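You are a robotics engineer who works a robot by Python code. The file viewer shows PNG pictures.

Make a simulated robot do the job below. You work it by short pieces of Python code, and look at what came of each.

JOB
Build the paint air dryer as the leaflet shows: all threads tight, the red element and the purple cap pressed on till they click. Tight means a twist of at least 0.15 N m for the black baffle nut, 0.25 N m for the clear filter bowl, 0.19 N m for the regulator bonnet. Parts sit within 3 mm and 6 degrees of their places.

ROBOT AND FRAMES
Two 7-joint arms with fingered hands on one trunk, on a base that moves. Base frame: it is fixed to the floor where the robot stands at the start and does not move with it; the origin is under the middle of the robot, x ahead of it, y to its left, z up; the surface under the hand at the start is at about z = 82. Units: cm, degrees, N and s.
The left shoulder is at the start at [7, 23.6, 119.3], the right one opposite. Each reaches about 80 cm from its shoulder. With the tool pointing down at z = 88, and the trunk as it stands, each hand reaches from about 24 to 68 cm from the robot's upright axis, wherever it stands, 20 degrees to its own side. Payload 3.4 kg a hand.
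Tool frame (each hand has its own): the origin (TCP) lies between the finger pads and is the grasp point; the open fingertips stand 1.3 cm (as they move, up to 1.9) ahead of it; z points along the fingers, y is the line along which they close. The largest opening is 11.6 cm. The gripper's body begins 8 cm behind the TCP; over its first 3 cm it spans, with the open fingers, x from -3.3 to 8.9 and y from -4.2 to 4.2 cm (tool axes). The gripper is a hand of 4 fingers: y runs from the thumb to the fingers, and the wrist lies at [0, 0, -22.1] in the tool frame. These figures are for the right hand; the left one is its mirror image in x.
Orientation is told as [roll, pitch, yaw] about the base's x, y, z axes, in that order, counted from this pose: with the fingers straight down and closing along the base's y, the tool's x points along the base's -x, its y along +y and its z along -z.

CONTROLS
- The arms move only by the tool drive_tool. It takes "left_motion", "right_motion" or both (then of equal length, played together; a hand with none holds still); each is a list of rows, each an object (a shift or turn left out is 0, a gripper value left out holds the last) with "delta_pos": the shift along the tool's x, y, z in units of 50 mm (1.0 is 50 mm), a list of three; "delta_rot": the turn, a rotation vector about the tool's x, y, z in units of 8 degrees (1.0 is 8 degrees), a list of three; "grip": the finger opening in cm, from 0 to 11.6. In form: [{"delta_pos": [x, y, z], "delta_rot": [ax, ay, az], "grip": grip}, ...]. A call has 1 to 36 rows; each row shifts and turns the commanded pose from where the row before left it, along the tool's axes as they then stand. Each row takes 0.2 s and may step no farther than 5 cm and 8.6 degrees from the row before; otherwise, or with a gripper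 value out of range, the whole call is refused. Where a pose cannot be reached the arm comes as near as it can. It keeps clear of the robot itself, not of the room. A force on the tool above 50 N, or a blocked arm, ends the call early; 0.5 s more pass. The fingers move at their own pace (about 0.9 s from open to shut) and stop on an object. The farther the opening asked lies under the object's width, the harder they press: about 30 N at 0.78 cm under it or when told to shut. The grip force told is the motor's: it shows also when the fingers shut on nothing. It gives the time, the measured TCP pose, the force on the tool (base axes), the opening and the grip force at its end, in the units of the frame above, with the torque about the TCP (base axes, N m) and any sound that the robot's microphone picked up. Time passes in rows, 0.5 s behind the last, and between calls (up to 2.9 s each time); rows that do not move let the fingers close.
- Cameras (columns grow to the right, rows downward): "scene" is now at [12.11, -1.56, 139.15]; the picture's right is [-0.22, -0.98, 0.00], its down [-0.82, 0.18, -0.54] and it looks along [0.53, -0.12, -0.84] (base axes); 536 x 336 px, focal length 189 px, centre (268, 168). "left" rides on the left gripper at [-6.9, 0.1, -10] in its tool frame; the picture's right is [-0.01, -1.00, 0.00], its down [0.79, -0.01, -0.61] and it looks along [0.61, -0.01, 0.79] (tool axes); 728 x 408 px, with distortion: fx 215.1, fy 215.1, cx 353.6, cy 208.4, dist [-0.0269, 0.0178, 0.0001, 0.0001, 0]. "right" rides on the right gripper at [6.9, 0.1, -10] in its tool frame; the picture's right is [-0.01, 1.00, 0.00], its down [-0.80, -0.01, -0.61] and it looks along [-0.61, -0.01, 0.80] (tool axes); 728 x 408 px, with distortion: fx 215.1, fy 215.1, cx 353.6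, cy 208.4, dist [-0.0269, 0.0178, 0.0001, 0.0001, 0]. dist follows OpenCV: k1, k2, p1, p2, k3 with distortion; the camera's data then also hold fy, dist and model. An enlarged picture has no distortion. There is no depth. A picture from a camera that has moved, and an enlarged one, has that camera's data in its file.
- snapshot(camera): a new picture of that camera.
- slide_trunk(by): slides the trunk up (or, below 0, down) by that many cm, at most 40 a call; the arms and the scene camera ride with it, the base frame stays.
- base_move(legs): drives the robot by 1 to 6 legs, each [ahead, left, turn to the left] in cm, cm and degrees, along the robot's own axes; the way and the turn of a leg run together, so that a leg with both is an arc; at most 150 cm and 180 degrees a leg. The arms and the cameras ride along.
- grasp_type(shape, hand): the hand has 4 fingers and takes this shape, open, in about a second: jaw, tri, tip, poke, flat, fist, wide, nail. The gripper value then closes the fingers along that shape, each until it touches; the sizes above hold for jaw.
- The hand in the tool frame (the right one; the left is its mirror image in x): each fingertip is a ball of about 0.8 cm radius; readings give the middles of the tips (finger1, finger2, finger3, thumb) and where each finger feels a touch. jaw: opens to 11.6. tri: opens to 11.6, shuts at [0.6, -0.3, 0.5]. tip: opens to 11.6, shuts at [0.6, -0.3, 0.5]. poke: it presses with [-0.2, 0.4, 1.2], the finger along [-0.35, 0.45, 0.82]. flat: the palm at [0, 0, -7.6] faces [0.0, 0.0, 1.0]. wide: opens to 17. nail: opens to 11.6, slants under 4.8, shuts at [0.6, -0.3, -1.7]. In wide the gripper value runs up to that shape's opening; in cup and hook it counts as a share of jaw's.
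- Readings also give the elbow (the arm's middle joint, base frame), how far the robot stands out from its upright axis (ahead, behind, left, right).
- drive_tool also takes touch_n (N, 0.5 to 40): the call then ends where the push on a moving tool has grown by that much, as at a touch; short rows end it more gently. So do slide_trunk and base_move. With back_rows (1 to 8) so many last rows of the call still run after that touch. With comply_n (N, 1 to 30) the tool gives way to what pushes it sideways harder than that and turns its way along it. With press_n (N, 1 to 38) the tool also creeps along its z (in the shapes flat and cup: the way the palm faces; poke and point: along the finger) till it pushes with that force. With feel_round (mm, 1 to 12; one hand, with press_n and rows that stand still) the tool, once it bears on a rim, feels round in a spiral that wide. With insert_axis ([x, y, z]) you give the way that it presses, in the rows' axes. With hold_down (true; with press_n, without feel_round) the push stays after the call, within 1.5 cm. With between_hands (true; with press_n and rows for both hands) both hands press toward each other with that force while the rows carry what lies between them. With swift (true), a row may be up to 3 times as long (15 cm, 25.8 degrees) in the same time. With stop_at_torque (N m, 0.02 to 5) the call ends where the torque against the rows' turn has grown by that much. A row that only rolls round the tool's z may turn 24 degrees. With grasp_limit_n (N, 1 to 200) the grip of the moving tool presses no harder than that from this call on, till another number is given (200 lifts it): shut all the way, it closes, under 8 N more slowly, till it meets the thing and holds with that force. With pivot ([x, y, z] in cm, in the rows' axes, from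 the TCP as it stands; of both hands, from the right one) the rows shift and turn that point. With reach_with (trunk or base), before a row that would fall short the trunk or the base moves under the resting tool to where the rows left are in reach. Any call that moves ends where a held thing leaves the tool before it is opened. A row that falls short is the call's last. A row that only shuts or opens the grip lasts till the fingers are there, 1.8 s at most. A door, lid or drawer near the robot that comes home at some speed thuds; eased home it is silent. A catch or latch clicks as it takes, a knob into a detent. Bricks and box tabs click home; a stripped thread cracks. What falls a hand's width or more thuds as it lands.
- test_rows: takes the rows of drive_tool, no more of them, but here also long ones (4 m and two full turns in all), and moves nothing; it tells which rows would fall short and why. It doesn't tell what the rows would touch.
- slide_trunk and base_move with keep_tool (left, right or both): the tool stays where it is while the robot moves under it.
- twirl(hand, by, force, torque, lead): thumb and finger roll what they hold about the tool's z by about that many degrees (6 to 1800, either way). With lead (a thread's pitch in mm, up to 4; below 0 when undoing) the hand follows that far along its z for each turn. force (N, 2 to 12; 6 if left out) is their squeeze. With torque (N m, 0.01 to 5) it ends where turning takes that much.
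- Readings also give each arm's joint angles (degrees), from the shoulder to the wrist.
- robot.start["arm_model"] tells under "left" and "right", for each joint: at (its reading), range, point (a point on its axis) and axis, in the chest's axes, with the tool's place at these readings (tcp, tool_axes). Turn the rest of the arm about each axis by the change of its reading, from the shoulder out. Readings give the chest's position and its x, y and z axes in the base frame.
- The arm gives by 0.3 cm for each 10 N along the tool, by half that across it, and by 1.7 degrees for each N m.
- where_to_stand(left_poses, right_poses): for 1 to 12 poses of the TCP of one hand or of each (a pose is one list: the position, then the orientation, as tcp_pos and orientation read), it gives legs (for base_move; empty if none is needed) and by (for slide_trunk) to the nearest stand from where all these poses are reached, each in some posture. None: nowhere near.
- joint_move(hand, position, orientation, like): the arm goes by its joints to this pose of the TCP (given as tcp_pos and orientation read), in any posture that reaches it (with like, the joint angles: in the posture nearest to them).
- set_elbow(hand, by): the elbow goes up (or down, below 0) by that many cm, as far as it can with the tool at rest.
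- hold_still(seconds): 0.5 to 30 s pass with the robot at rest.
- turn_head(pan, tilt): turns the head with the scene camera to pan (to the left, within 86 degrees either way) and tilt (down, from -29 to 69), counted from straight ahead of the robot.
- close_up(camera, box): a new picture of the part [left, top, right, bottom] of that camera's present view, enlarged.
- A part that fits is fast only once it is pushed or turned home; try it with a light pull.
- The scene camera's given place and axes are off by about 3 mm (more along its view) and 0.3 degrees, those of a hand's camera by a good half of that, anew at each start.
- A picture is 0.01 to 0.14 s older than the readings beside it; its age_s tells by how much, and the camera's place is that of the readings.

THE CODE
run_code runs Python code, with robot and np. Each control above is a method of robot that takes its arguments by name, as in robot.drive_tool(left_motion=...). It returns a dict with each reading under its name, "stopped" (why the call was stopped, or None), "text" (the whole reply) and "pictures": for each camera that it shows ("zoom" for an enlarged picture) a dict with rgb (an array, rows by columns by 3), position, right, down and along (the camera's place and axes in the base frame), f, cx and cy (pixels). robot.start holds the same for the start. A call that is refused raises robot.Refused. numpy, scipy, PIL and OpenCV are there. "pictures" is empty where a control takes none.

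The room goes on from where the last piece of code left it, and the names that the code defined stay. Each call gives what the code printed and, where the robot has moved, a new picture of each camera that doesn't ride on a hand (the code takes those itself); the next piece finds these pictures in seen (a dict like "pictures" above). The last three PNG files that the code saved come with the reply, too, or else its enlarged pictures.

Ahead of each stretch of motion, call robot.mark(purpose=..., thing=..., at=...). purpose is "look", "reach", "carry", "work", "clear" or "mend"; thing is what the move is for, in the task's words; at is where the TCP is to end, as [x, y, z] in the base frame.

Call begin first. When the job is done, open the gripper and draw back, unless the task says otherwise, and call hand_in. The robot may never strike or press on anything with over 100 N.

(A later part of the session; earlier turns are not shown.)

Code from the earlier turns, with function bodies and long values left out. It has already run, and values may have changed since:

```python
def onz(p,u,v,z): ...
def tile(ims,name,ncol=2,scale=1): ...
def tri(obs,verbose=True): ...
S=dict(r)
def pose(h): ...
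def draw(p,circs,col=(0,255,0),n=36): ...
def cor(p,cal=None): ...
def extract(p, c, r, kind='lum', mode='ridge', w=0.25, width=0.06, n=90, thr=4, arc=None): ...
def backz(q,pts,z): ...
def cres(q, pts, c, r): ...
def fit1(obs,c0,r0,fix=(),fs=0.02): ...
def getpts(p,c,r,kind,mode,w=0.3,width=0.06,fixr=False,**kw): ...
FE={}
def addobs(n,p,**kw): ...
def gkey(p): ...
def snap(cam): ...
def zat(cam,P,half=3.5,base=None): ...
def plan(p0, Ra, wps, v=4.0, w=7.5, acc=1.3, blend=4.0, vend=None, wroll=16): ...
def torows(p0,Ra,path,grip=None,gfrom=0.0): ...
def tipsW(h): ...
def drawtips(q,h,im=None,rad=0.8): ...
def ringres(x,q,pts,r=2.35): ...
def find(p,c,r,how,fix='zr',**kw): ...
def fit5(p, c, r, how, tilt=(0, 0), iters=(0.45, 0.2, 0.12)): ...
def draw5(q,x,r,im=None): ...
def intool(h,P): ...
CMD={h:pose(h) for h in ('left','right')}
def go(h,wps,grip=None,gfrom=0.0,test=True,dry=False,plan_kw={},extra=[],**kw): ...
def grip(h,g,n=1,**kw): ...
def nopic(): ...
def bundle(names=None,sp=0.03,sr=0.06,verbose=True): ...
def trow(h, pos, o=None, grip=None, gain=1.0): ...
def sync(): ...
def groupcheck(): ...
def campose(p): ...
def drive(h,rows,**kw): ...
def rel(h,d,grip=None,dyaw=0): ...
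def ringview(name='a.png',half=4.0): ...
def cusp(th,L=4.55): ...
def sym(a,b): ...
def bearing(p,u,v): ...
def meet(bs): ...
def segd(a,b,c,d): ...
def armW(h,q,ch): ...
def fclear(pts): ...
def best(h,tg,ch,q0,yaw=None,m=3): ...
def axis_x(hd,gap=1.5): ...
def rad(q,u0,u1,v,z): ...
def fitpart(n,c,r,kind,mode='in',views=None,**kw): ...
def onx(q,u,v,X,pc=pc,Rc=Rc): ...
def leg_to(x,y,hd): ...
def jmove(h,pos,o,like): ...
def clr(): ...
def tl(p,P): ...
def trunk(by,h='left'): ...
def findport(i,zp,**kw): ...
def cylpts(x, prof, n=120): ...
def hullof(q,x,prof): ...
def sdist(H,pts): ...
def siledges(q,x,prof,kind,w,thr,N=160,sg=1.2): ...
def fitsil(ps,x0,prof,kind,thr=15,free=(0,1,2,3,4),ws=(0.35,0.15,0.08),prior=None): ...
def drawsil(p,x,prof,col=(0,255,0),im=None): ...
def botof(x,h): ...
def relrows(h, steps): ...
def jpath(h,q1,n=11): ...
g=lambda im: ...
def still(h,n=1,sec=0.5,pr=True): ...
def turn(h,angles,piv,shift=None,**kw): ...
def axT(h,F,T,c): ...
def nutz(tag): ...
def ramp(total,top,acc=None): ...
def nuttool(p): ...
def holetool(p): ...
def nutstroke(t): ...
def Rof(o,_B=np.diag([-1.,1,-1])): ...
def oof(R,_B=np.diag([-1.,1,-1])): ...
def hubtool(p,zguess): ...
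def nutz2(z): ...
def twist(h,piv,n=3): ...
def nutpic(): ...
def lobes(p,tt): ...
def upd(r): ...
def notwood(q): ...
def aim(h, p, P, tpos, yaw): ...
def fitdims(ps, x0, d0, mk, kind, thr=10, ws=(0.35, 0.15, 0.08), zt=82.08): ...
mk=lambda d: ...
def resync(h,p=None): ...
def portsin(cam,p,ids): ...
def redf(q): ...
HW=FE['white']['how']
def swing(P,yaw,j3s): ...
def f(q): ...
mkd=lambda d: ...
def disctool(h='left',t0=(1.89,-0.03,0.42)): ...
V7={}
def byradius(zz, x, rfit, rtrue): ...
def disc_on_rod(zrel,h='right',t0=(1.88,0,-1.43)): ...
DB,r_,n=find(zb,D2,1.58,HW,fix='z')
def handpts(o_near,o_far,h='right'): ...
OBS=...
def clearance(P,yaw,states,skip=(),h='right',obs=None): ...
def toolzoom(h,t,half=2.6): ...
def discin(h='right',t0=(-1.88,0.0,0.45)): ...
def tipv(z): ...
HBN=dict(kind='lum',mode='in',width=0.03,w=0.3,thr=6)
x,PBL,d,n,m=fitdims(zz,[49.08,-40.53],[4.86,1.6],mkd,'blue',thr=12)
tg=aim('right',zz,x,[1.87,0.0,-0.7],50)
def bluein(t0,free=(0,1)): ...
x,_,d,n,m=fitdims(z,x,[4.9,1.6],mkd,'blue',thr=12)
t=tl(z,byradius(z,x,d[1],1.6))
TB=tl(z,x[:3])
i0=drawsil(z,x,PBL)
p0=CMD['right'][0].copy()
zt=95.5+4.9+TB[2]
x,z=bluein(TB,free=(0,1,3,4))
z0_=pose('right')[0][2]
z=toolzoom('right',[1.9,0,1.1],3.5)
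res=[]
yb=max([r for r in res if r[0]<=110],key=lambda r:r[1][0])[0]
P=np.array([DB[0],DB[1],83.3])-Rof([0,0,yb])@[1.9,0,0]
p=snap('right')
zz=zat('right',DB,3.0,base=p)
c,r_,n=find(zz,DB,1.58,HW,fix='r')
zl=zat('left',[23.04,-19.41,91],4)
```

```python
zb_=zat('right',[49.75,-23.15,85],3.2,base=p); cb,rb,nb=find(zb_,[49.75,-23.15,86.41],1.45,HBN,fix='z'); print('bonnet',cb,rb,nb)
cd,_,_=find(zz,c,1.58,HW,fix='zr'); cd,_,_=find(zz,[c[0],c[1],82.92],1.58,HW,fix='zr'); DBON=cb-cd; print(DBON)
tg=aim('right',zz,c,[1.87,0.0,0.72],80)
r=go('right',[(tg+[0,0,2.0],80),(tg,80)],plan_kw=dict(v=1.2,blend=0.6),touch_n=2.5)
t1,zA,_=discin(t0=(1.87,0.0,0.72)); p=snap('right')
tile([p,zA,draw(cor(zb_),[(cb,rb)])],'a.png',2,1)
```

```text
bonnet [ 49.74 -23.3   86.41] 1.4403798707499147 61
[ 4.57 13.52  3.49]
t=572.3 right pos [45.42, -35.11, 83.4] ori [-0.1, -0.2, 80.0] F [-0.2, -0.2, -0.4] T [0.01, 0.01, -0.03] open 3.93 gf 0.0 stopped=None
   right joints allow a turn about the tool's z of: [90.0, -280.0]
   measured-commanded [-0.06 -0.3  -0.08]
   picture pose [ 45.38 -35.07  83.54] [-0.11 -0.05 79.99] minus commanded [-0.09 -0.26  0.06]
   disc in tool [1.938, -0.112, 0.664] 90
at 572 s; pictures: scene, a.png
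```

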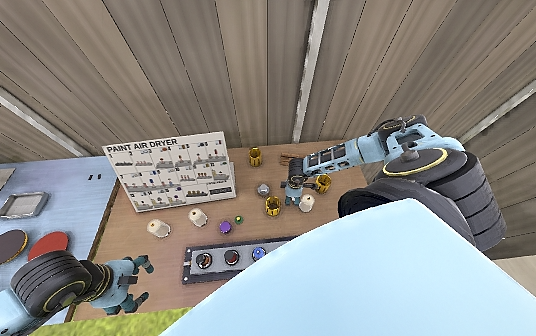

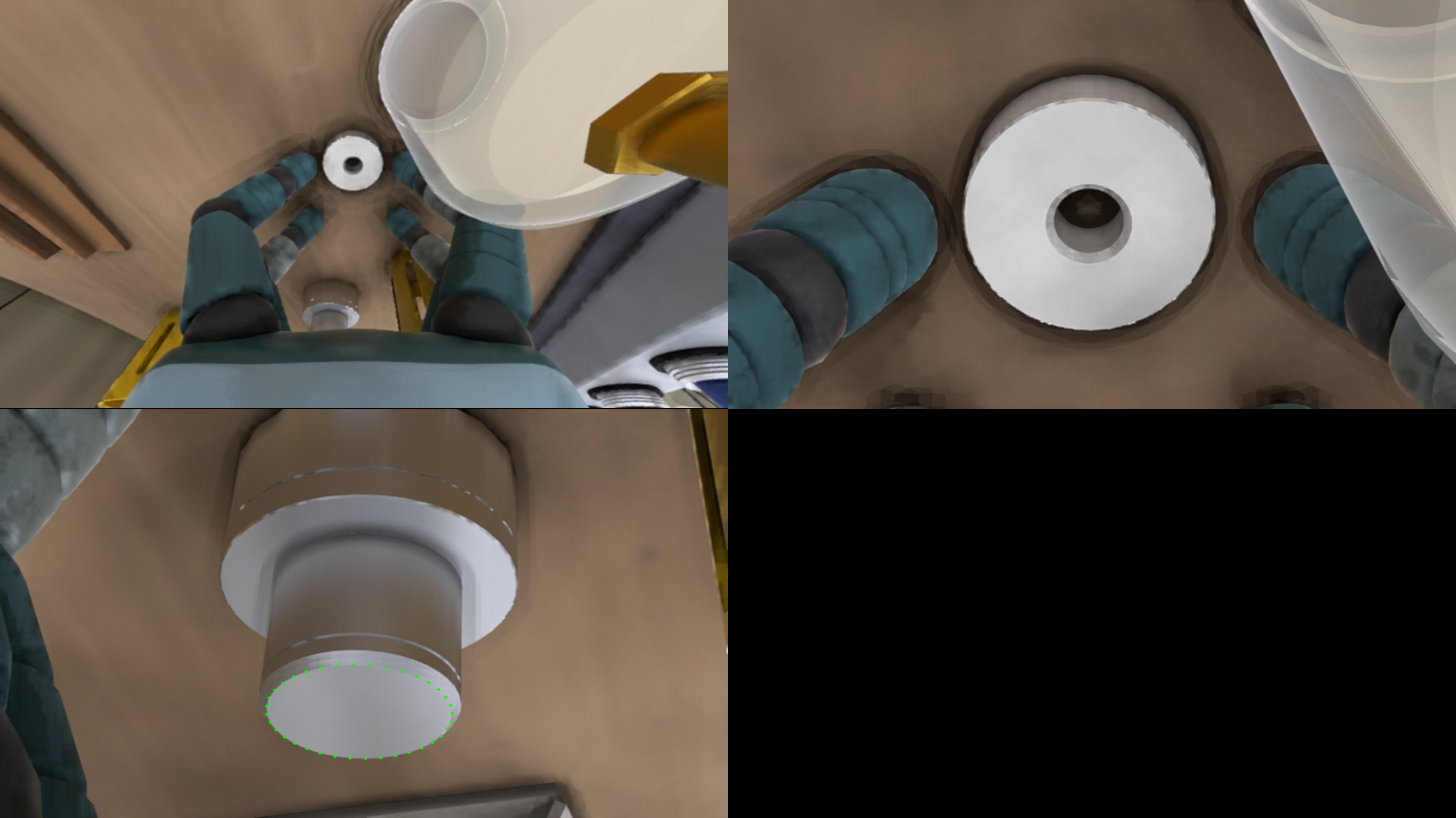

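```python
r=drive('right',[{'delta_pos':[0.08/5,-0.09/5,0.05/5]},{'delta_pos':[0,0,0.1/5]},{},{},{'grip':0.6}],grasp_limit_n=7,press_n=2)
t1,zA,_=discin(t0=(1.87,0.0,0.5))
assert abs(t1[2]-0.5)<0.12 and S['right_gripper_force']>3
robot.mark(purpose='carry',thing='white disc',at=[23.04,-17.54,94.1])
p0=CMD['right'][0].copy(); b=p0+[4.6,13.5,0]
r=go('right',[(p0+[0.4,0.4,5.5],80),(b+[0,0,5.7],80),(b+[0,0,4.45],80)],plan_kw=dict(v=3.0,blend=1.4),extra=[{'delta_pos':[0,0,0.15/5]}]*3+[{'delta_pos':[0,0,0.12/5]}]*3)
t2,zB,_=discin(t0=(1.87,0.0,0.15))
tile([zA,zB],'a.png',2,1)
```

```text
t=573.9 right pos [45.55, -35.08, 83.42] ori [0.0, 0.2, 80.0] F [-1.3, -0.6, 4.6] T [-0.05, 0.14, -0.02] open 2.29 gf 6.6 stopped=None
   right_mean force: [-0.35, -0.12, 4.21]
   right_touch: [[1.77, 2.02, 0.87], -, -, [1.88, -1.44, 0.42]]
   right joints allow a turn about the tool's z of: [90.0, -280.0]
   measured-commanded [-0.   -0.18  0.  ]
   picture pose [ 45.4  -35.07  83.4 ] [ 0.06  0.21 80.03] minus commanded [-0.15 -0.17 -0.02]
   disc in tool [1.844, 0.096, 0.591] 72
t=577.3 right pos [50.22, -21.56, 87.21] ori [-0.1, 0.3, 80.0] F [0.1, 0.5, 8.9] T [-0.16, 0.08, -0.07] open 2.28 gf 7.6 stopped=None
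   right_touch: [[1.93, 1.75, 0.56], -, -, [1.81, -1.31, 0.35]]
   right joints allow a turn about the tool's z of: [90.0, -260.0]
   measured-commanded [ 0.07 -0.16  0.15]
   picture pose [ 50.17 -21.49  87.35] [-0.06  0.28 80.07] minus commanded [ 0.02 -0.09  0.29]
   disc in tool [1.841, 0.195, 0.104] 74
at 577 s; pictures: scene, a.png
```

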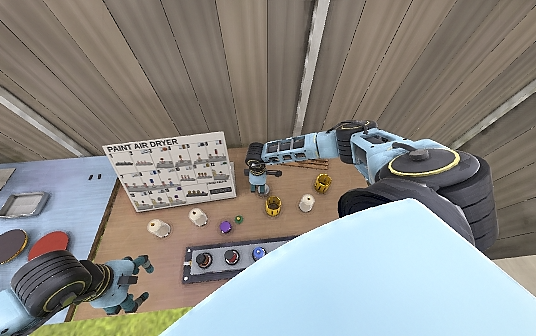

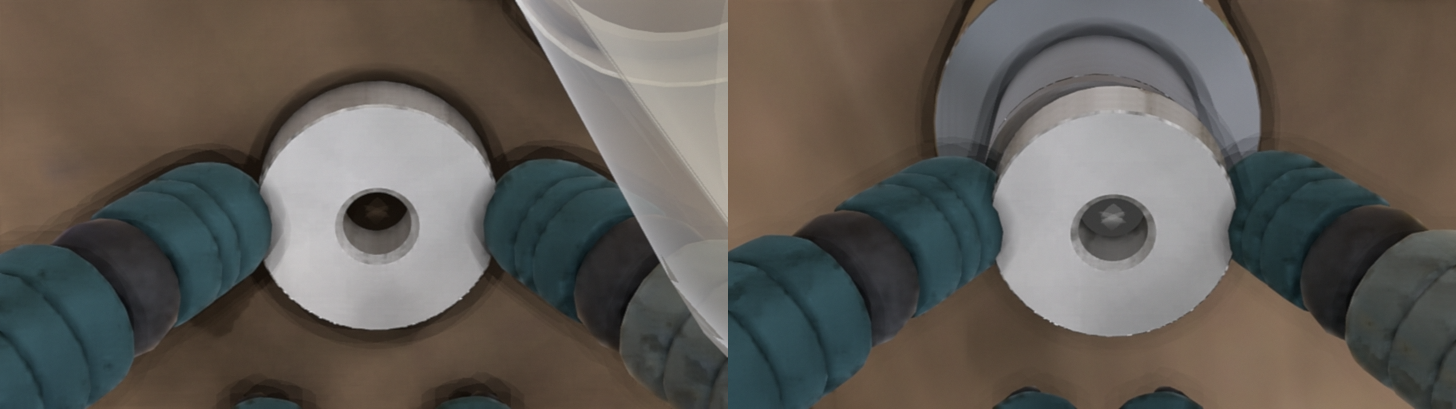

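```python
p0=CMD['right'][0].copy()
r=go('right',[(p0+[0,0,6],81),([36,-19.5,97.5],86),([23.2,-17.4,97.6],90),([23.2,-17.4,96.5],90)],plan_kw=dict(v=3.5,acc=1.0,blend=3))
assert S['right_gripper_force']>2 and not r['stopped']
t2,zB,c=discin(t0=(1.85,0.15,0.3)); p=snap('right')
z3=zat('right',FE['port2']['c'],3.0,base=p); c3,n3=findport(2,z3); print('disc',c,'port',c3,n3)
xb,nb,mb=fitsil(z3,[c3[0],c3[1],92.85],PBL,'blue',free=(0,1),thr=12); print('blue',xb,nb,mb)
tile([draw(cor(zB),[(c,1.58)]),draw(cor(z3),[(c3,1.92),(xb[:3],1.6)])],'a.png',2,1)
sh=c3-c; sh[2]=0; print(sh); assert n3>25 and np.linalg.norm(sh)<0.6
dn=c[2]-0.85-92.85; print('to go',dn)
k=int(np.ceil((dn-0.5)/0.3))
r=drive('right',relrows('right',[sh+[0,0,-0.25],[0,0,-0.25]]+[[0,0,-(dn-0.5)/k]]*k),touch_n=4)
z=toolzoom('right',[1.9,0,0.8],3.0); zl=zat('left',[23.04,-19.41,92],4)
tile([z,zl],'b.png',2,1)
```

```text
t=580.5 right pos [23.35, -17.58, 96.33] ori [0.1, 0.3, 89.9] F [0.0, -0.5, 0.9] T [-0.01, -0.01, -0.01] open 2.14 gf 6.8 stopped=None
   right_touch: [[1.9, 1.7, 0.45], -, -, [1.82, -1.37, 0.46]]
   right joints allow a turn about the tool's z of: [70.0, -340.0]
   measured-commanded [ 0.15 -0.18 -0.17]
   picture pose [ 23.15 -17.4   96.44] [ 0.03  0.26 89.96] minus commanded [-0.05  0.   -0.06]
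   disc in tool [1.857, 0.101, 0.262] 70
disc [ 23.05 -19.25  96.19] port [ 23.05 -19.33  88.28] 55
blue [ 23.07 -19.56  92.85   0.     0.  ] 38 62
[ 0.01 -0.08  0.  ]
to go 2.486152899641681
t=582.7 right pos [23.26, -17.55, 93.81] ori [0.1, 0.3, 89.9] F [0.8, 0.5, 3.0] T [-0.04, -0.02, 0.01] open 2.15 gf 7.3 stopped=None
   right_touch: [[1.86, 1.73, 0.51], -, -, [1.84, -1.47, 0.48]]
   right joints allow a turn about the tool's z of: [70.0, -340.0]
   measured-commanded [ 0.05 -0.07 -0.2 ]
   picture pose [ 23.19 -17.55  93.88] [ 0.11  0.32 89.85] minus commanded [-0.02 -0.07 -0.13]
at 583 s; pictures: scene, a.png, b.png
```

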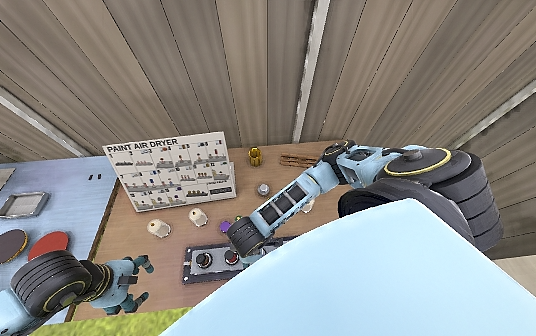

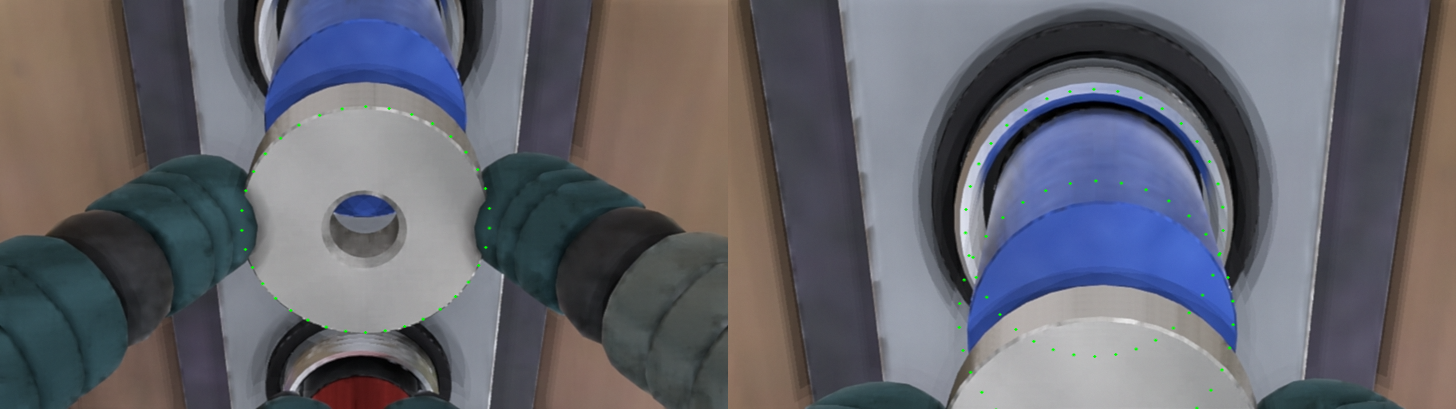

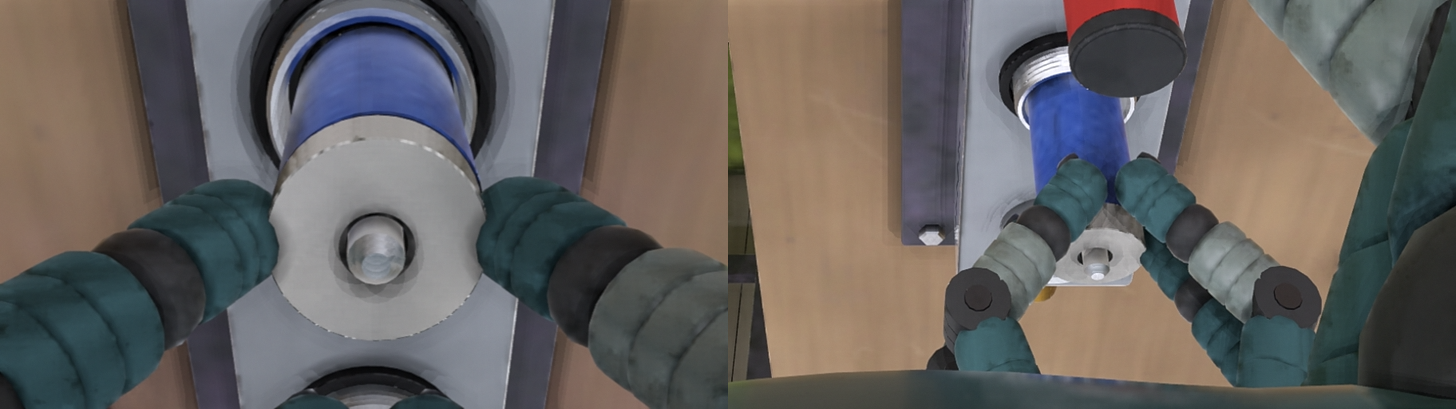

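```python
del OBS['dB']
robot.mark(purpose='clear',thing='white disc',at=[23.2,-17.5,98])
r=grip('right',4.2); resync('right')
zl=zat('left',[23.04,-19.41,92],4)
robot.mark(purpose='reach',thing='clear filter bowl',at=[40.95,-40.4,89.3])
r=go('right',[(CMD['right'][0]+[0,0,4.5],95),([33,-30,100],170),([40.95,-40.4,99],240),([40.95,-40.4,94.5],245)],grip=5.2,gfrom=0.3,plan_kw=dict(v=4,w=8.4,blend=2.0))
print(S['right_joint angles'])
p=snap('right'); zz=zat('right',[40.95,-40.4,87],5,base=p)
tile([p,zz,zl],'a.png',2,1)
```

```text
t=583.8 right pos [23.27, -17.64, 93.79] ori [0.1, 0.3, 89.9] F [-0.1, -0.5, 1.0] T [-0.05, -0.02, -0.02] open 4.10 gf 0.1 stopped=None
   right_mean force: [0.19, 0.04, 1.15]
   right joints allow a turn about the tool's z of: [70.0, -340.0]
   measured-commanded [ 0.06 -0.16 -0.22]
   picture pose [ 23.2  -17.6   93.88] [ 0.17  0.33 89.82] minus commanded [-0.01 -0.12 -0.13]
t=589.5 right pos [41.07, -40.58, 94.58] ori [0.3, 0.4, -115.1] F [0.0, 0.5, 0.1] T [0.01, 0.05, -0.01] open 5.09 gf 0.0 stopped=None
   right joints allow a turn about the tool's z of: [240.0, -100.0]
   measured-commanded [ 0.12 -0.18  0.08]
   picture pose [ 41.11 -40.44  94.65] [   0.34    0.28 -115.14] minus commanded [ 0.16 -0.04  0.15]
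[56.7, 86.7, -108.8, 126.0, -129.1, 51.4, -71.5]
at 589 s; pictures: scene, a.png
```

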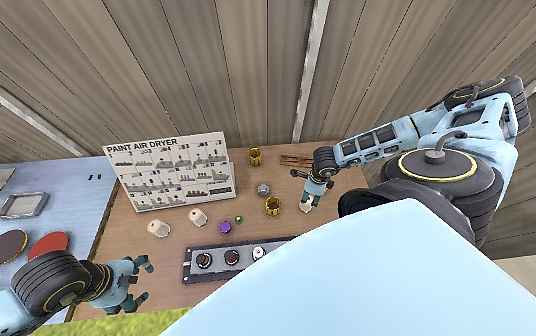

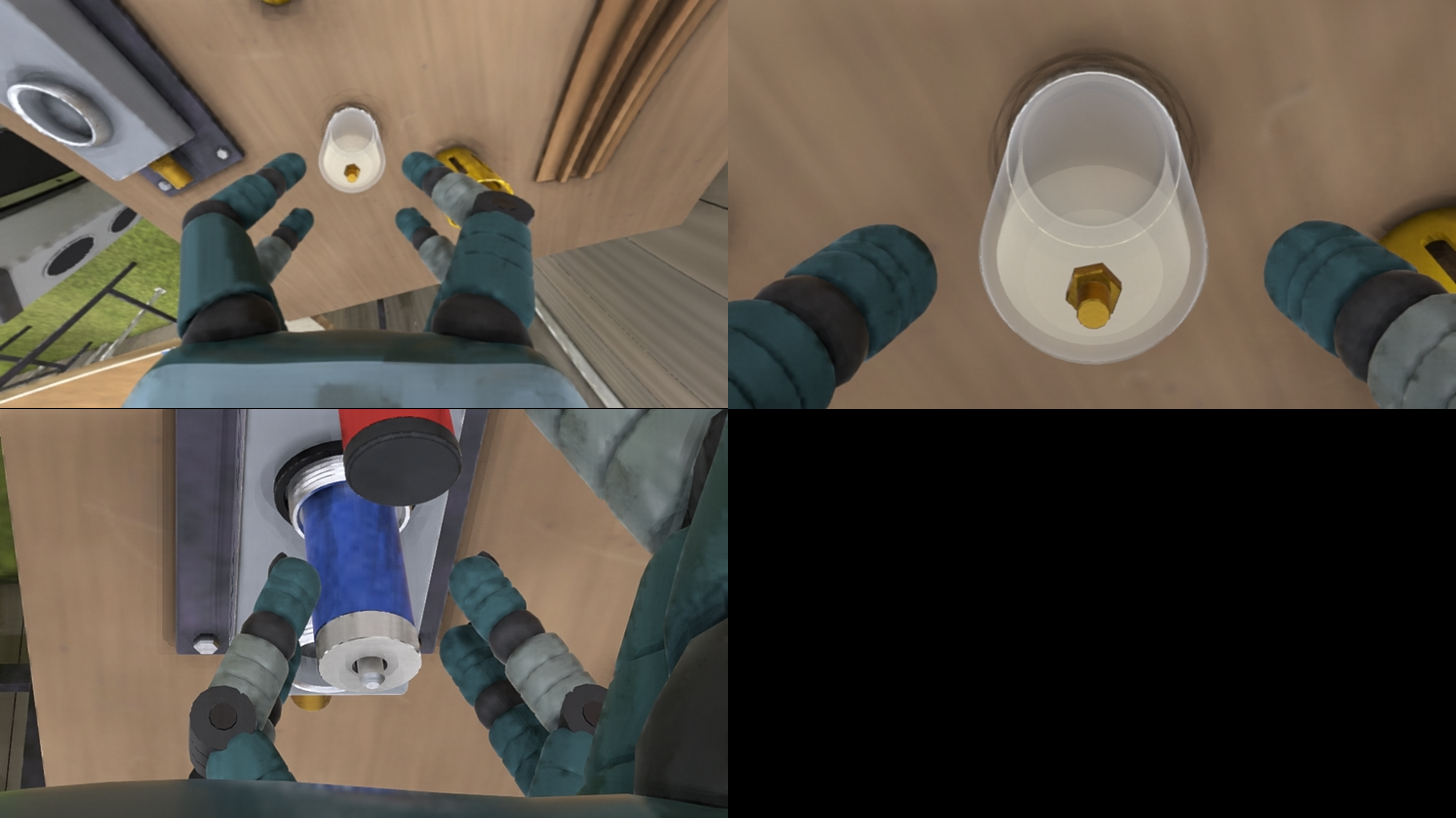

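```python
HT=dict(kind='lum',mode='in',width=0.02,w=0.25,thr=5)
q=cor(zz)
print(tri([(cor(zz),366,314),(cor(V7['bowlC']),312/0.66,(439-270)/0.66)]))
zt=zat('right',[41,-40.4,91.8],1.2,base=p)
mkb=lambda d:(d[0],[(0,d[1]-0.5),(0.5,d[1]),(d[0]-1.4,d[1])])
x,PBW,d,n,m=fitdims([zz],[41.0,-40.4],[8.0,2.4],mkb,'lum',thr=6); print(x,d,n,m,tl(zz,x[:3]))
x2,PBW2,d2,n,m=fitdims([zz,V7['bowlC']],[41.0,-40.4],[8.0,2.4],mkb,'lum',thr=6); print(x2,d2,n,m)
zs=zat('left',[36.4,18.2,87],6); zs2=zat('left',[39.3,3.8,87],6)
tile([drawsil(zz,x,PBW),zt,zs,zs2],'a.png',2,1)
```

```text
[ 40.88 -40.5   91.55] [[0.01, 0.04, -0.02], [-0.01, -0.04, 0.02]]
[ 40.88 -40.5   91.55]
[ 41.02 -40.25  90.48   0.     0.  ] [8.4  2.46] 137 160 [ 0.11 -0.19  4.17]
[ 41.01 -40.28  90.34   0.     0.  ] [8.26 2.48] 196 263
at 589 s; pictures: a.png
```

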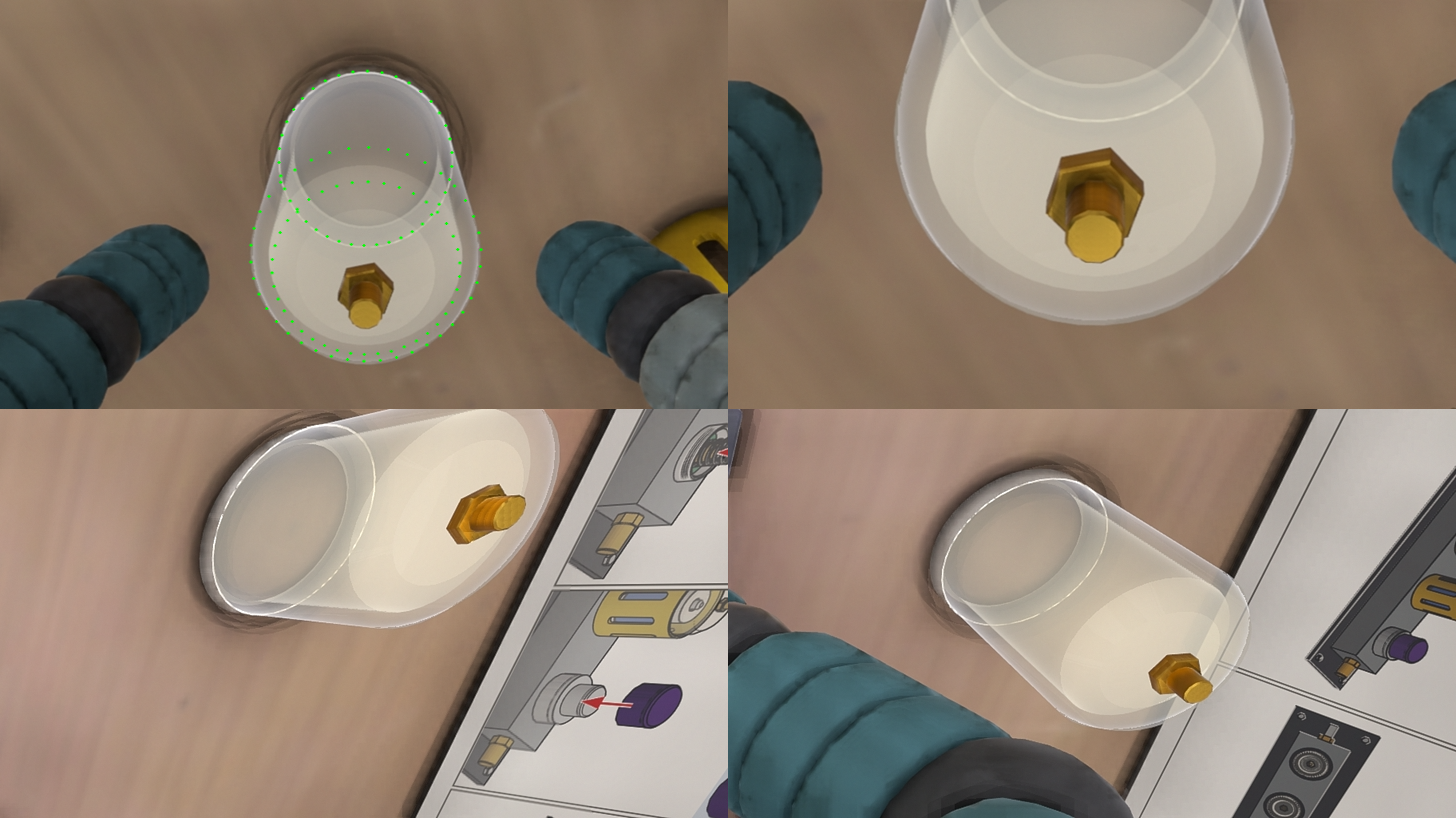

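```python
tg=aim('right',zz,[41.0,-40.29,90.35],[0,0,-1.1],245)
r=go('right',[(tg+[0,0,3.5],245),(tg,245)],plan_kw=dict(v=1.8,blend=0.8),touch_n=4)
r=grip('right',0.5,1,grasp_limit_n=11); print(S['right_fingertips'])
p=snap('right'); z=toolzoom('right',[0,0,0.8],4.2); BW0=z
x,PBW,d,n,m=fitdims([z],[41.0,-40.3],[8.3,2.45],mkb,'lum',thr=6); print(x,d,n,m,tl(z,x[:3]))
tile([p,drawsil(z,x,PBW)],'a.png',2,1)
```

```text
t=592.1 right pos [40.83, -40.17, 89.32] ori [0.3, 0.3, -115.2] F [0.1, 0.1, -0.2] T [0.01, -0.02, 0.0] open 5.09 gf 0.0 stopped=None
   right joints allow a turn about the tool's z of: [240.0, -110.0]
   measured-commanded [-0.01  0.08  0.22]
   picture pose [ 40.85 -40.07  89.29] [   0.23    0.29 -115.13] minus commanded [0.01 0.18 0.19]
t=593.2 right pos [40.86, -40.19, 89.31] ori [0.2, 0.4, -115.0] F [-0.1, -0.2, 0.2] T [-0.01, 0.01, 0.02] open 3.04 gf 7.5 stopped=None
   right_mean force: [0.0, -0.11, 0.16]
   right_touch: [[1.46, 1.77, 0.53], [-1.48, 2.21, 0.45], [-1.66, -2.08, 0.5], [1.56, -1.69, 0.36]]
   right joints allow a turn about the tool's z of: [240.0, -110.0]
   measured-commanded [0.02 0.06 0.21]
   picture pose [ 40.88 -40.09  89.28] [   0.26    0.32 -115.11] minus commanded [0.04 0.16 0.18]
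[[1.86, 2.18, 0.54], [-1.92, 2.64, 0.49], [-1.92, -2.58, 0.59], [1.96, -2.24, 0.44]]
[ 40.89 -40.01  90.82   0.     0.  ] [8.74 2.42] 88 109 [ 0.09 -0.02 -1.54]
at 593 s; pictures: scene, a.png
```

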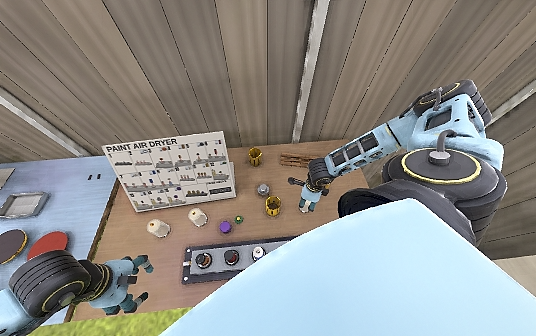

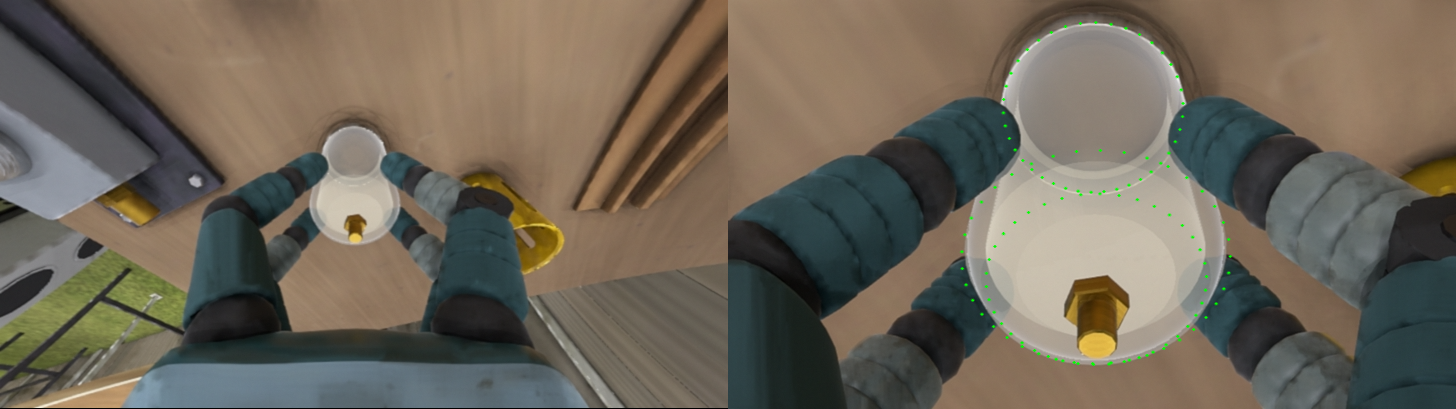

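```python
HR=dict(kind='lum',mode='ridge',width=0.025,w=0.3,thr=3)
for nm,v,c0 in (('above',zz,[41.02,-40.25]),('held',BW0,[40.89,-40.01]),('V7',V7['bowlC'],[41.05,-40.25])):
    for zr_ in (83.2,83.5):
        c,r_,n=find(v,[c0[0],c0[1],zr_],2.43,HR,fix='z'); print(nm,c,round(r_,3),n,tl(v,c))
    q=cor(v)
zt=toolzoom('right',[0,0,-2.3],1.0); pc,Rc=campose(zt)
print([np.round(tl(BW0,onz(cor(BW0),369,345,z_)),2).tolist() for z_ in (91.5,91.7,91.9)])
print([np.round(onz(cor(zz),366,314,z_),2).tolist() for z_ in (91.5,91.7,91.9)])
c,r_,n=find(BW0,[40.89,-40.01,83.3],2.43,HR,fix='z')
z2=toolzoom('right',[0,0,6.5],3.0)
tile([draw(cor(BW0),[(c,r_)]),g(z2['rgb'])],'a.png',2,1)
```

```text
above [ 40.96 -40.39  83.2 ] 2.494 86 [-0.07 -0.23 11.45]
above [ 41.  -40.3  83.5] 2.459 86 [ 0.03 -0.22 11.15]
held [ 40.8  -40.17  83.2 ] 2.486 70 [-0.14 -0.06  6.08]
held [ 40.86 -40.05  83.5 ] 2.44 70 [-0.01 -0.06  5.78]
V7 [ 41.02 -40.29  83.2 ] 2.51 89 [ 1.29 15.68 26.64]
V7 [ 41.1  -40.18  83.5 ] 2.489 89 [ 1.34 15.55 26.35]
[[-0.63, -0.01, -2.22], [-0.43, -0.01, -2.42], [-0.23, -0.02, -2.62]]
[[40.86, -40.57, 91.5], [40.91, -40.47, 91.7], [40.95, -40.37, 91.9]]
at 593 s; pictures: a.png
```

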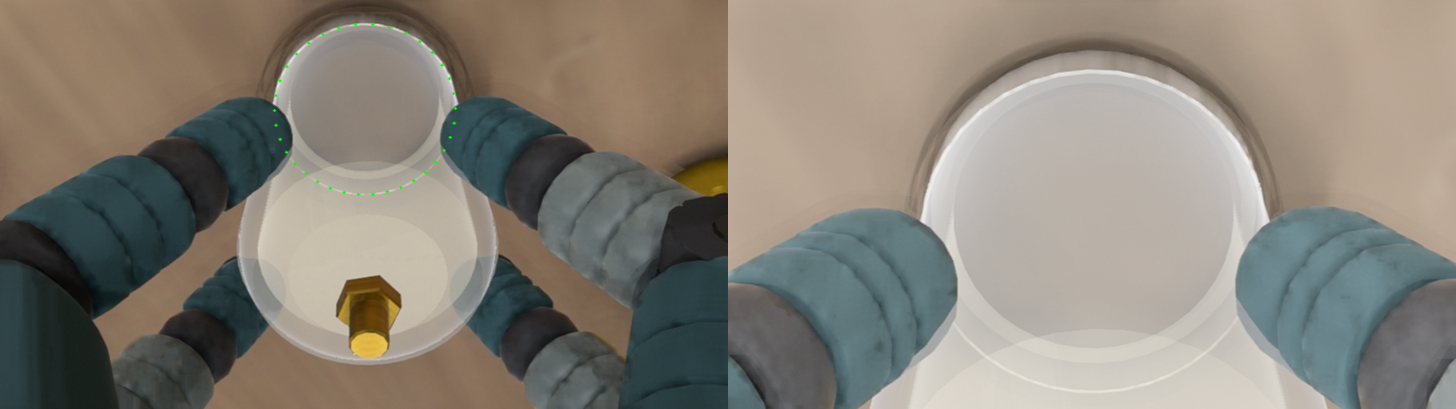

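```python
TBW=np.array([-0.2,-0.05,6.18])
robot.mark(purpose='carry',thing='clear filter bowl',at=[23.04,-19.41,94.6])
resync('right',p)
P=np.array([23.04,-19.41,0])-Rof([0,0,25])@[TBW[0],TBW[1],0]; p0=CMD['right'][0].copy()
r=go('right',[(p0+[0,0,10],268),([32,-29,103.6],325),(P+[0,0,103.6],380),(P+[0,0,102.4],385)],plan_kw=dict(v=3.5,w=8.4,acc=1.0,blend=3))
print(S['right_joint angles'],S['right_fingertips'])
def bowlin(h,t0):
    z=toolzoom(h,np.array(t0),3.0); pc,Rc=campose(z); c,r_,n=find(z,pc+Rc@np.array(t0),2.5,HR,fix='z'); print('   bowl ring',c,round(r_,3),n,'tool',tl(z,c)); return c,r_,z
c,r_,z=bowlin('right',TBW); p=snap('right'); z3=zat('right',FE['port2']['c'],3.0,base=p); c3,n3=findport(2,z3); print(c3,n3)
zl=zat('left',[23.04,-19.41,95],6)
tile([p,draw(cor(z),[(c,r_)]),draw(cor(z3),[(c3,1.92)]),zl],'a.png',2,1)
```

```text
20 right hand would fall short: row 10, 12 (row 10: joint 4 at its end (1 is at the shoulder); short by 1.5 cm and 6.0 degrees; another posture of the arm reaches the last pose; with reach_with the robot looks for a place from which the rows are in reach)
Traceback (most recent call last):
  File "code205", line 6, in <module>
    r=go('right',[(p0+[0,0,10],268),([32,-29,103.6],325),(P+[0,0,103.6],380),(P+[0,0,102.4],385)],plan_kw=dict(v=3.5,w=8.4,acc=1.0,blend=3))
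  File "code45", line 22, in go
    if not dry: raise RuntimeError('would fall short')
                ^^^^^^^^^^^^^^^^^^^^^^^^^^^^^^^^^^^^^^
RuntimeError: would fall short
at 593 s; pictures: scene
```

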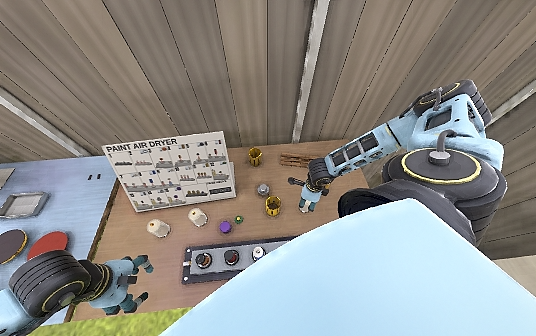

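```python
r=go('right',[(p0+[0,0,9],266),([36,-22,103.2],330),(P+[0,0,103.4],380),(P+[0,0,102.4],385)],plan_kw=dict(v=3.5,w=8.4,acc=1.0,blend=3))
print(S['right_joint angles'],S['right_fingertips'])
def bowlin(h,t0):
    z=toolzoom(h,np.array(t0),3.0); pc,Rc=campose(z); c,r_,n=find(z,pc+Rc@np.array(t0),2.5,HR,fix='z'); print('   bowl ring',c,round(r_,3),n,'tool',tl(z,c)); return c,r_,z
c,r_,z=bowlin('right',TBW); p=snap('right'); z3=zat('right',FE['port2']['c'],3.0,base=p); c3,n3=findport(2,z3); print(c3,n3)
zl=zat('left',[23.04,-19.41,95],6)
tile([p,draw(cor(z),[(c,r_)]),draw(cor(z3),[(c3,1.92)]),zl],'a.png',2,1)
```

```text
t=598.5 right pos [22.87, -19.67, 102.21] ori [0.1, 0.3, 25.2] F [0.6, 0.6, -0.8] T [0.0, 0.01, -0.03] open 3.01 gf 11.3 stopped=None
   right_touch: [[1.37, 1.84, 0.41], [-1.61, 2.2, 0.53], [-1.63, -2.17, 0.55], [1.52, -1.55, 0.4]]
   right joints allow a turn about the tool's z of: [360.0, -60.0]
   measured-commanded [ 0.03 -0.22 -0.19]
   picture pose [ 22.86 -19.58 102.26] [ 0.1   0.23 25.25] minus commanded [ 0.02 -0.13 -0.14]
[73.7, 28.6, -116.9, 137.3, -125.7, 78.6, -149.8] [[1.96, 2.04, 0.43], [-1.92, 2.64, 0.49], [-1.92, -2.58, 0.59], [1.93, -2.11, 0.4]]
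   bowl ring [ 22.97 -19.54  96.08] 2.497 68 tool [-0.14 -0.02  6.18]
[ 23.07 -19.38  88.28] 54
at 599 s; pictures: scene, a.png
```

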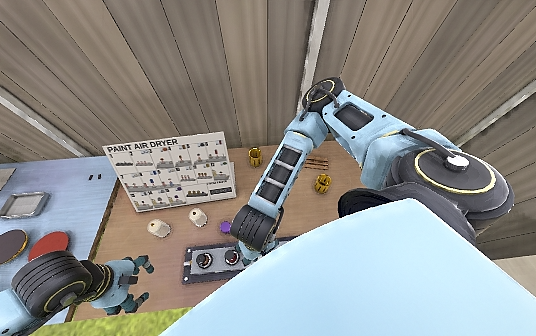

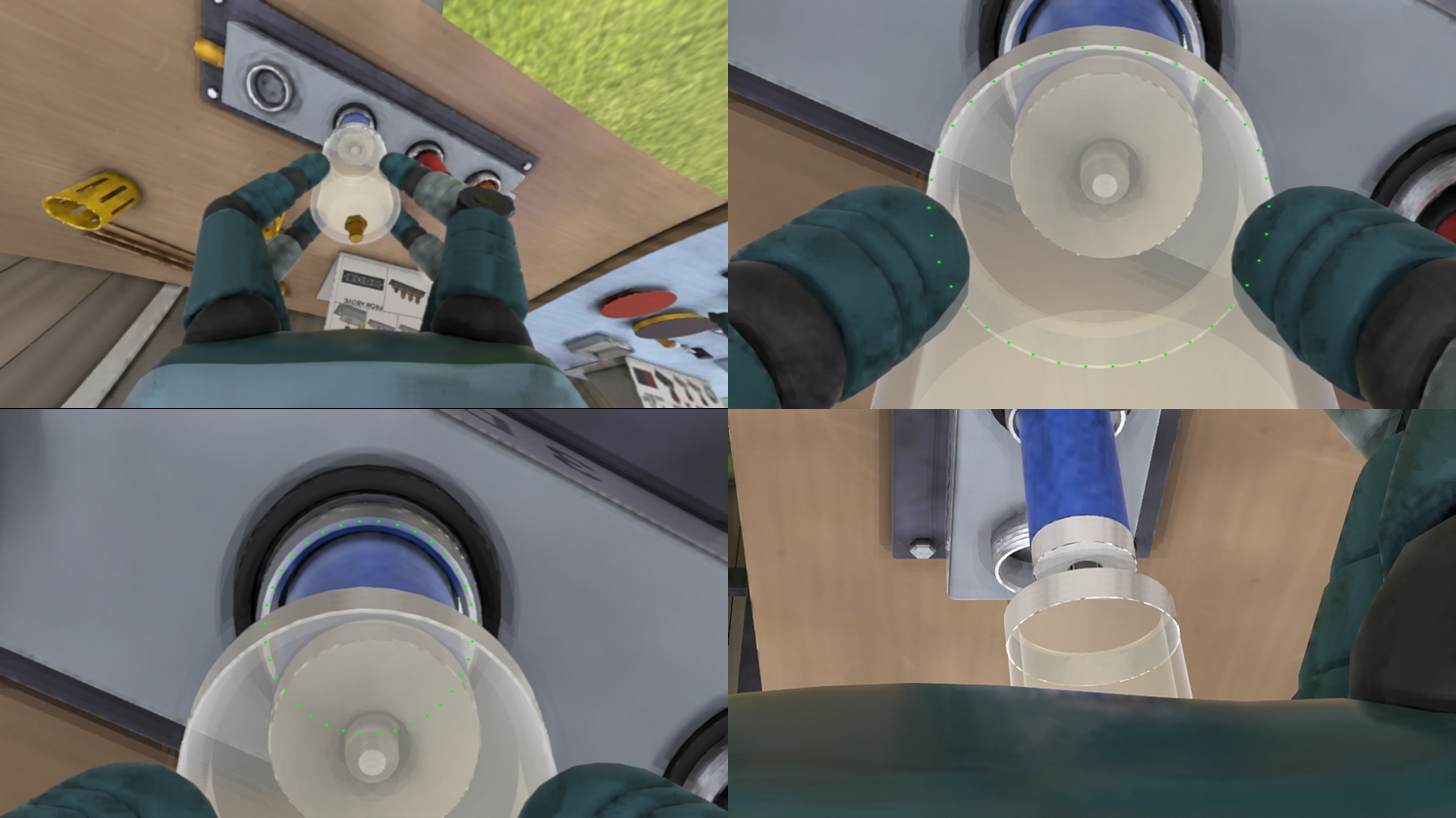

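```python
r=drive('right',relrows('right',[[0.10,0.16,-0.3],[0,0,-0.6]]+[[0,0,-0.9]]*5+[[0,0,-0.6],[0,0,-0.3]]),touch_n=4)
c,r_,z=bowlin('right',TBW); p=snap('right'); z3=zat('right',FE['port2']['c'],3.0,base=p); portsin('right',p,(1,2,3)); c3,n3=findport(2,z3)
zl=zat('left',[23.04,-19.41,89],4)
tile([p,draw(cor(z3),[(c3,1.92),(c,r_)]),zl],'a.png',2,1)
```

```text
t=601.8 right pos [22.81, -19.39, 95.95] ori [0.1, 0.3, 25.2] F [0.1, -0.1, 0.0] T [-0.02, -0.01, 0.01] open 3.10 gf 11.4 stopped=None
   right_touch: [[1.38, 1.83, 0.49], [-1.54, 2.24, 0.47], [-1.56, -2.12, 0.45], [1.54, -1.62, 0.45]]
   right joints allow a turn about the tool's z of: [360.0, -50.0]
   measured-commanded [-0.13 -0.1  -0.15]
   picture pose [ 22.69 -19.46  96.09] [ 0.09  0.41 25.22] minus commanded [-0.24 -0.17 -0.01]
   bowl ring [ 22.58 -19.51  89.91] 2.446 37 tool [ 0.08 -0.    6.18]
   right port 1 [ 22.98 -10.04  88.27] off [-0.07 -0.11  0.  ] 20
   right port 2 [ 22.99 -19.57  88.28] off [-0.06 -0.14  0.  ] 40
   right port 3 [ 22.99 -29.08  88.27] off [-0.07 -0.14  0.  ] 90
at 602 s; pictures: scene, a.png
```

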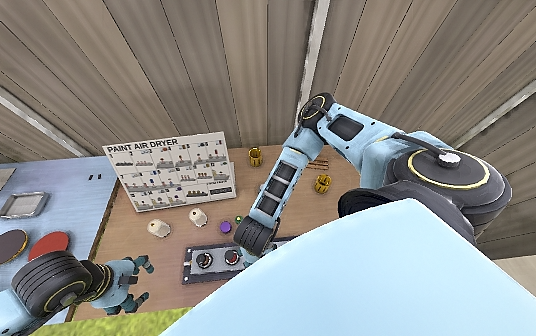

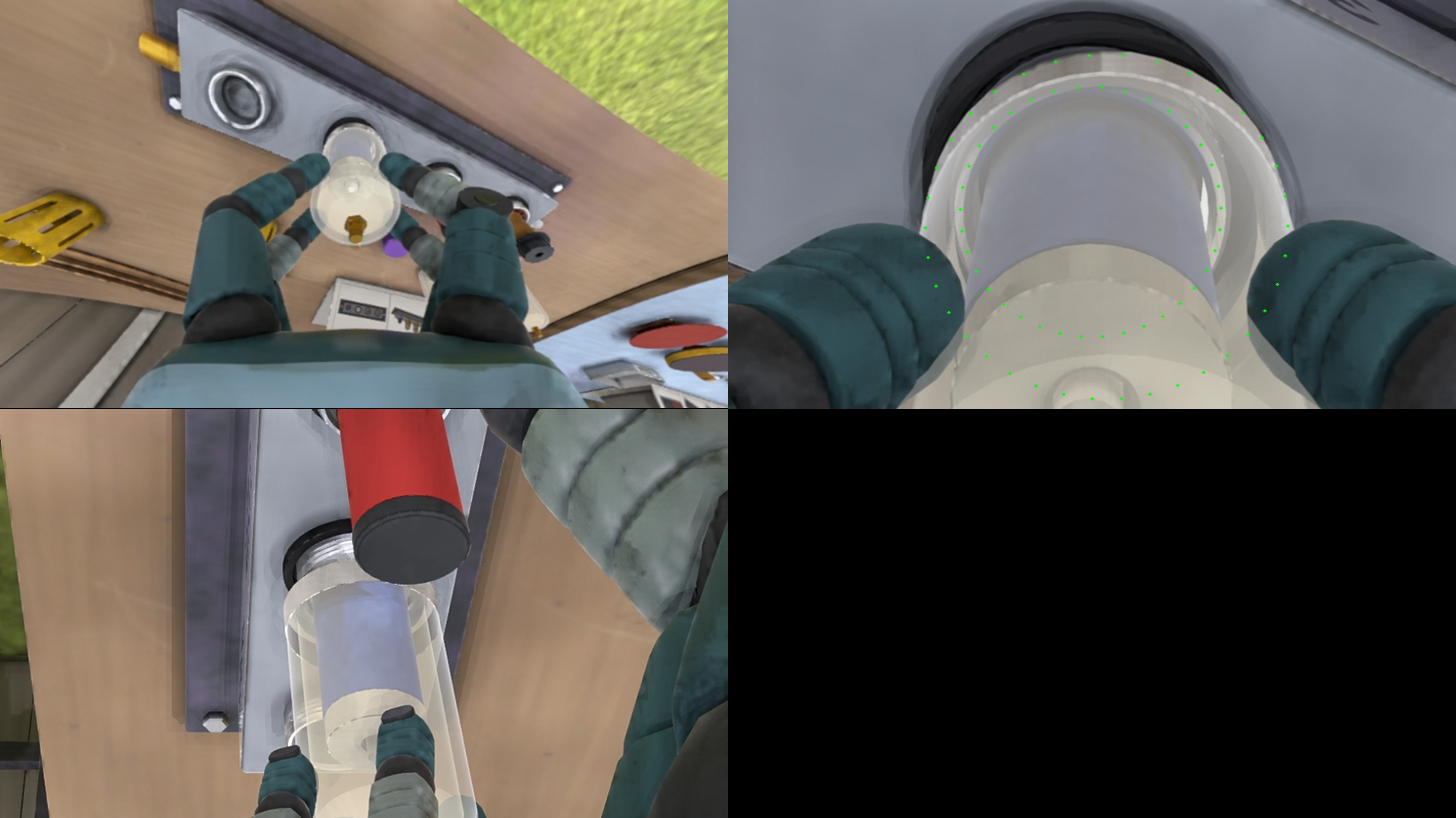

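```python
TBW=np.array([-0.14,-0.02,6.18])
pc,Rc=campose(p); cb=pc+Rc@(TBW+[0,0,1.0]); sh=c3-cb; sh[2]=0; print(cb,sh)
z0_=pose('right')[0][2]
r=drive('right',relrows('right',[sh*0.6+[0,0,-0.1],sh*0.4+[0,0,-0.2]]+[[0,0,-0.12]]*11),touch_n=3)
print('down',z0_-pose('right')[0][2])
p=snap('right'); pc,Rc=campose(p); z3=zat('right',FE['port2']['c'],3.0,base=p); o=portsin('right',p,(3,)); print('bowl',pc+Rc@(TBW+[0,0,1.0]),'port',FE['port2']['c']+o[0])
zl=zat('left',[23.04,-19.41,89],3)
tile([draw(cor(z3),[(pc+Rc@TBW,2.5)]),zl],'a.png',2,1)
```

```text
[ 22.78 -19.43  88.91] [ 0.21 -0.13  0.  ]
t=603.9 right pos [22.88, -19.69, 95.16] ori [0.1, 0.3, 25.2] F [-3.9, 0.5, -2.5] T [0.03, 0.03, -0.03] open 3.11 gf 11.2 stopped=stopped in row 8 (right hand): the force on the tool changed by as much as was asked; the commanded pose now lies on the row's line, as far along as the tool got
   right_touch: [[1.42, 1.74, 0.4], [-1.59, 2.2, 0.39], [-1.63, -2.13, 0.45], [1.56, -1.57, 0.44]]
   right joints allow a turn about the tool's z of: [360.0, -50.0]
   stopped in row 8 (right hand): the force on the tool changed by as much as was asked; the commanded pose now lies on the row's line, as far along as the tool got
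   picture pose [ 22.76 -19.46  95.13] [ 0.2   0.35 25.28] minus commanded [-0.12  0.23 -0.03]
down 0.7900000000000063
   right port 3 [ 22.99 -28.77  88.27] off [-0.06  0.17  0.  ] 90
bowl [ 22.85 -19.41  87.95] port [ 22.99 -19.26  88.28]
at 604 s; pictures: scene, a.png
```

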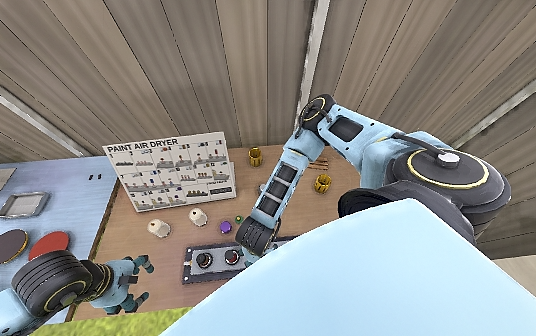

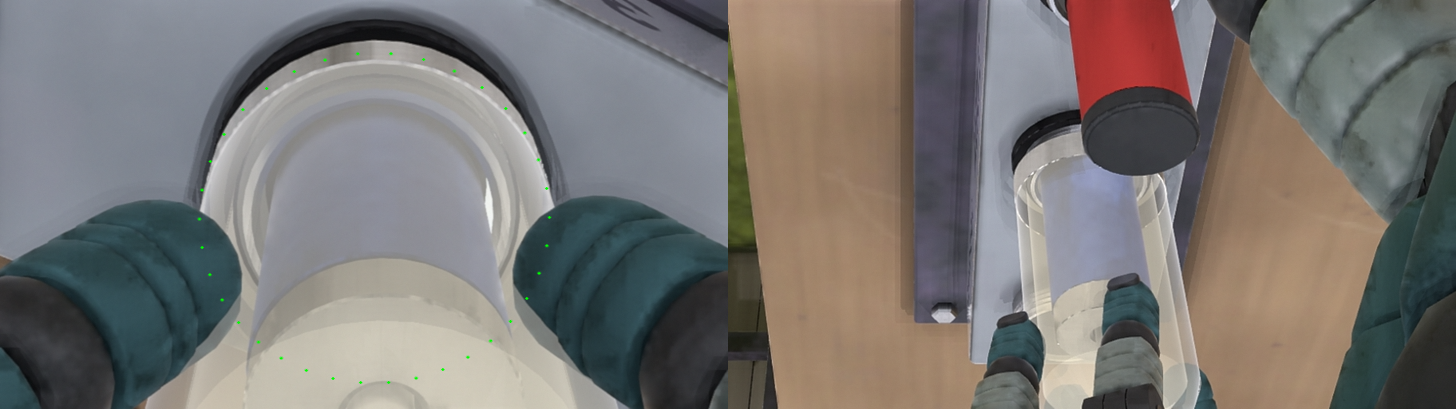

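```python
robot.mark(purpose='work',thing='clear filter bowl',at=[23.04,-19.41,94.5])
def bowlz(cam,i):
    # height of the bowl's brass tip from the other hand's camera, relative to a free port in the same picture
    p=snap(cam); z=zat(cam,FE['port%d'%i]['c']+[0,0,0.2],2.0,base=p); return z
PVB=[-0.28,-0.02,0]
ZB=[bowlz('left',2)]
r=turn('right',[4]+[8.5]*19+[4],PVB,shift=[-0.05,0,0],press_n=3,stop_at_torque=0.25)
ZB.append(bowlz('left',2))
if not r['stopped']:
    r=turn('right',[4]+[8.5]*20+[4],PVB,press_n=3,stop_at_torque=0.25); ZB.append(bowlz('left',2))
print(S['right_fingertips'])
tile(ZB+[toolzoom('right',[0,0,2],4.2)],'a.png',2,1)
```

```text
t=608.7 right pos [23.51, -19.2, 95.05] ori [0.0, -0.2, -143.9] F [-3.7, 1.3, 3.0] T [0.05, 0.08, 0.05] open 3.11 gf 11.2 stopped=None
   right_touch: [[1.42, 1.66, 0.37], [-1.68, 2.12, 0.42], [-1.53, -2.23, 0.5], [1.56, -1.65, 0.44]]
   right joints allow a turn about the tool's z of: [190.0, -210.0]
   yaw 25.2 -> -143.9 dz -0.11 pivot at [ 23.27 -19.35  95.05]
t=613.7 right pos [22.9, -19.68, 94.92] ori [0.0, 0.2, 37.6] F [-4.0, 0.0, 0.9] T [0.08, 0.04, 0.04] open 3.10 gf 11.6 stopped=None
   right_touch: [[1.4, 1.83, 0.43], [-1.58, 2.26, 0.37], [-1.59, -2.09, 0.31], [1.53, -1.62, 0.45]]
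   right joints allow a turn about the tool's z of: [20.0, -360.0]
   yaw -143.9 -> 37.6 dz -0.13 pivot at [ 23.13 -19.53  94.92]
[[1.97, 2.15, 0.49], [-1.86, 2.61, 0.34], [-1.95, -2.51, 0.35], [1.77, -2.09, 0.4]]
at 614 s; pictures: scene, a.png
```

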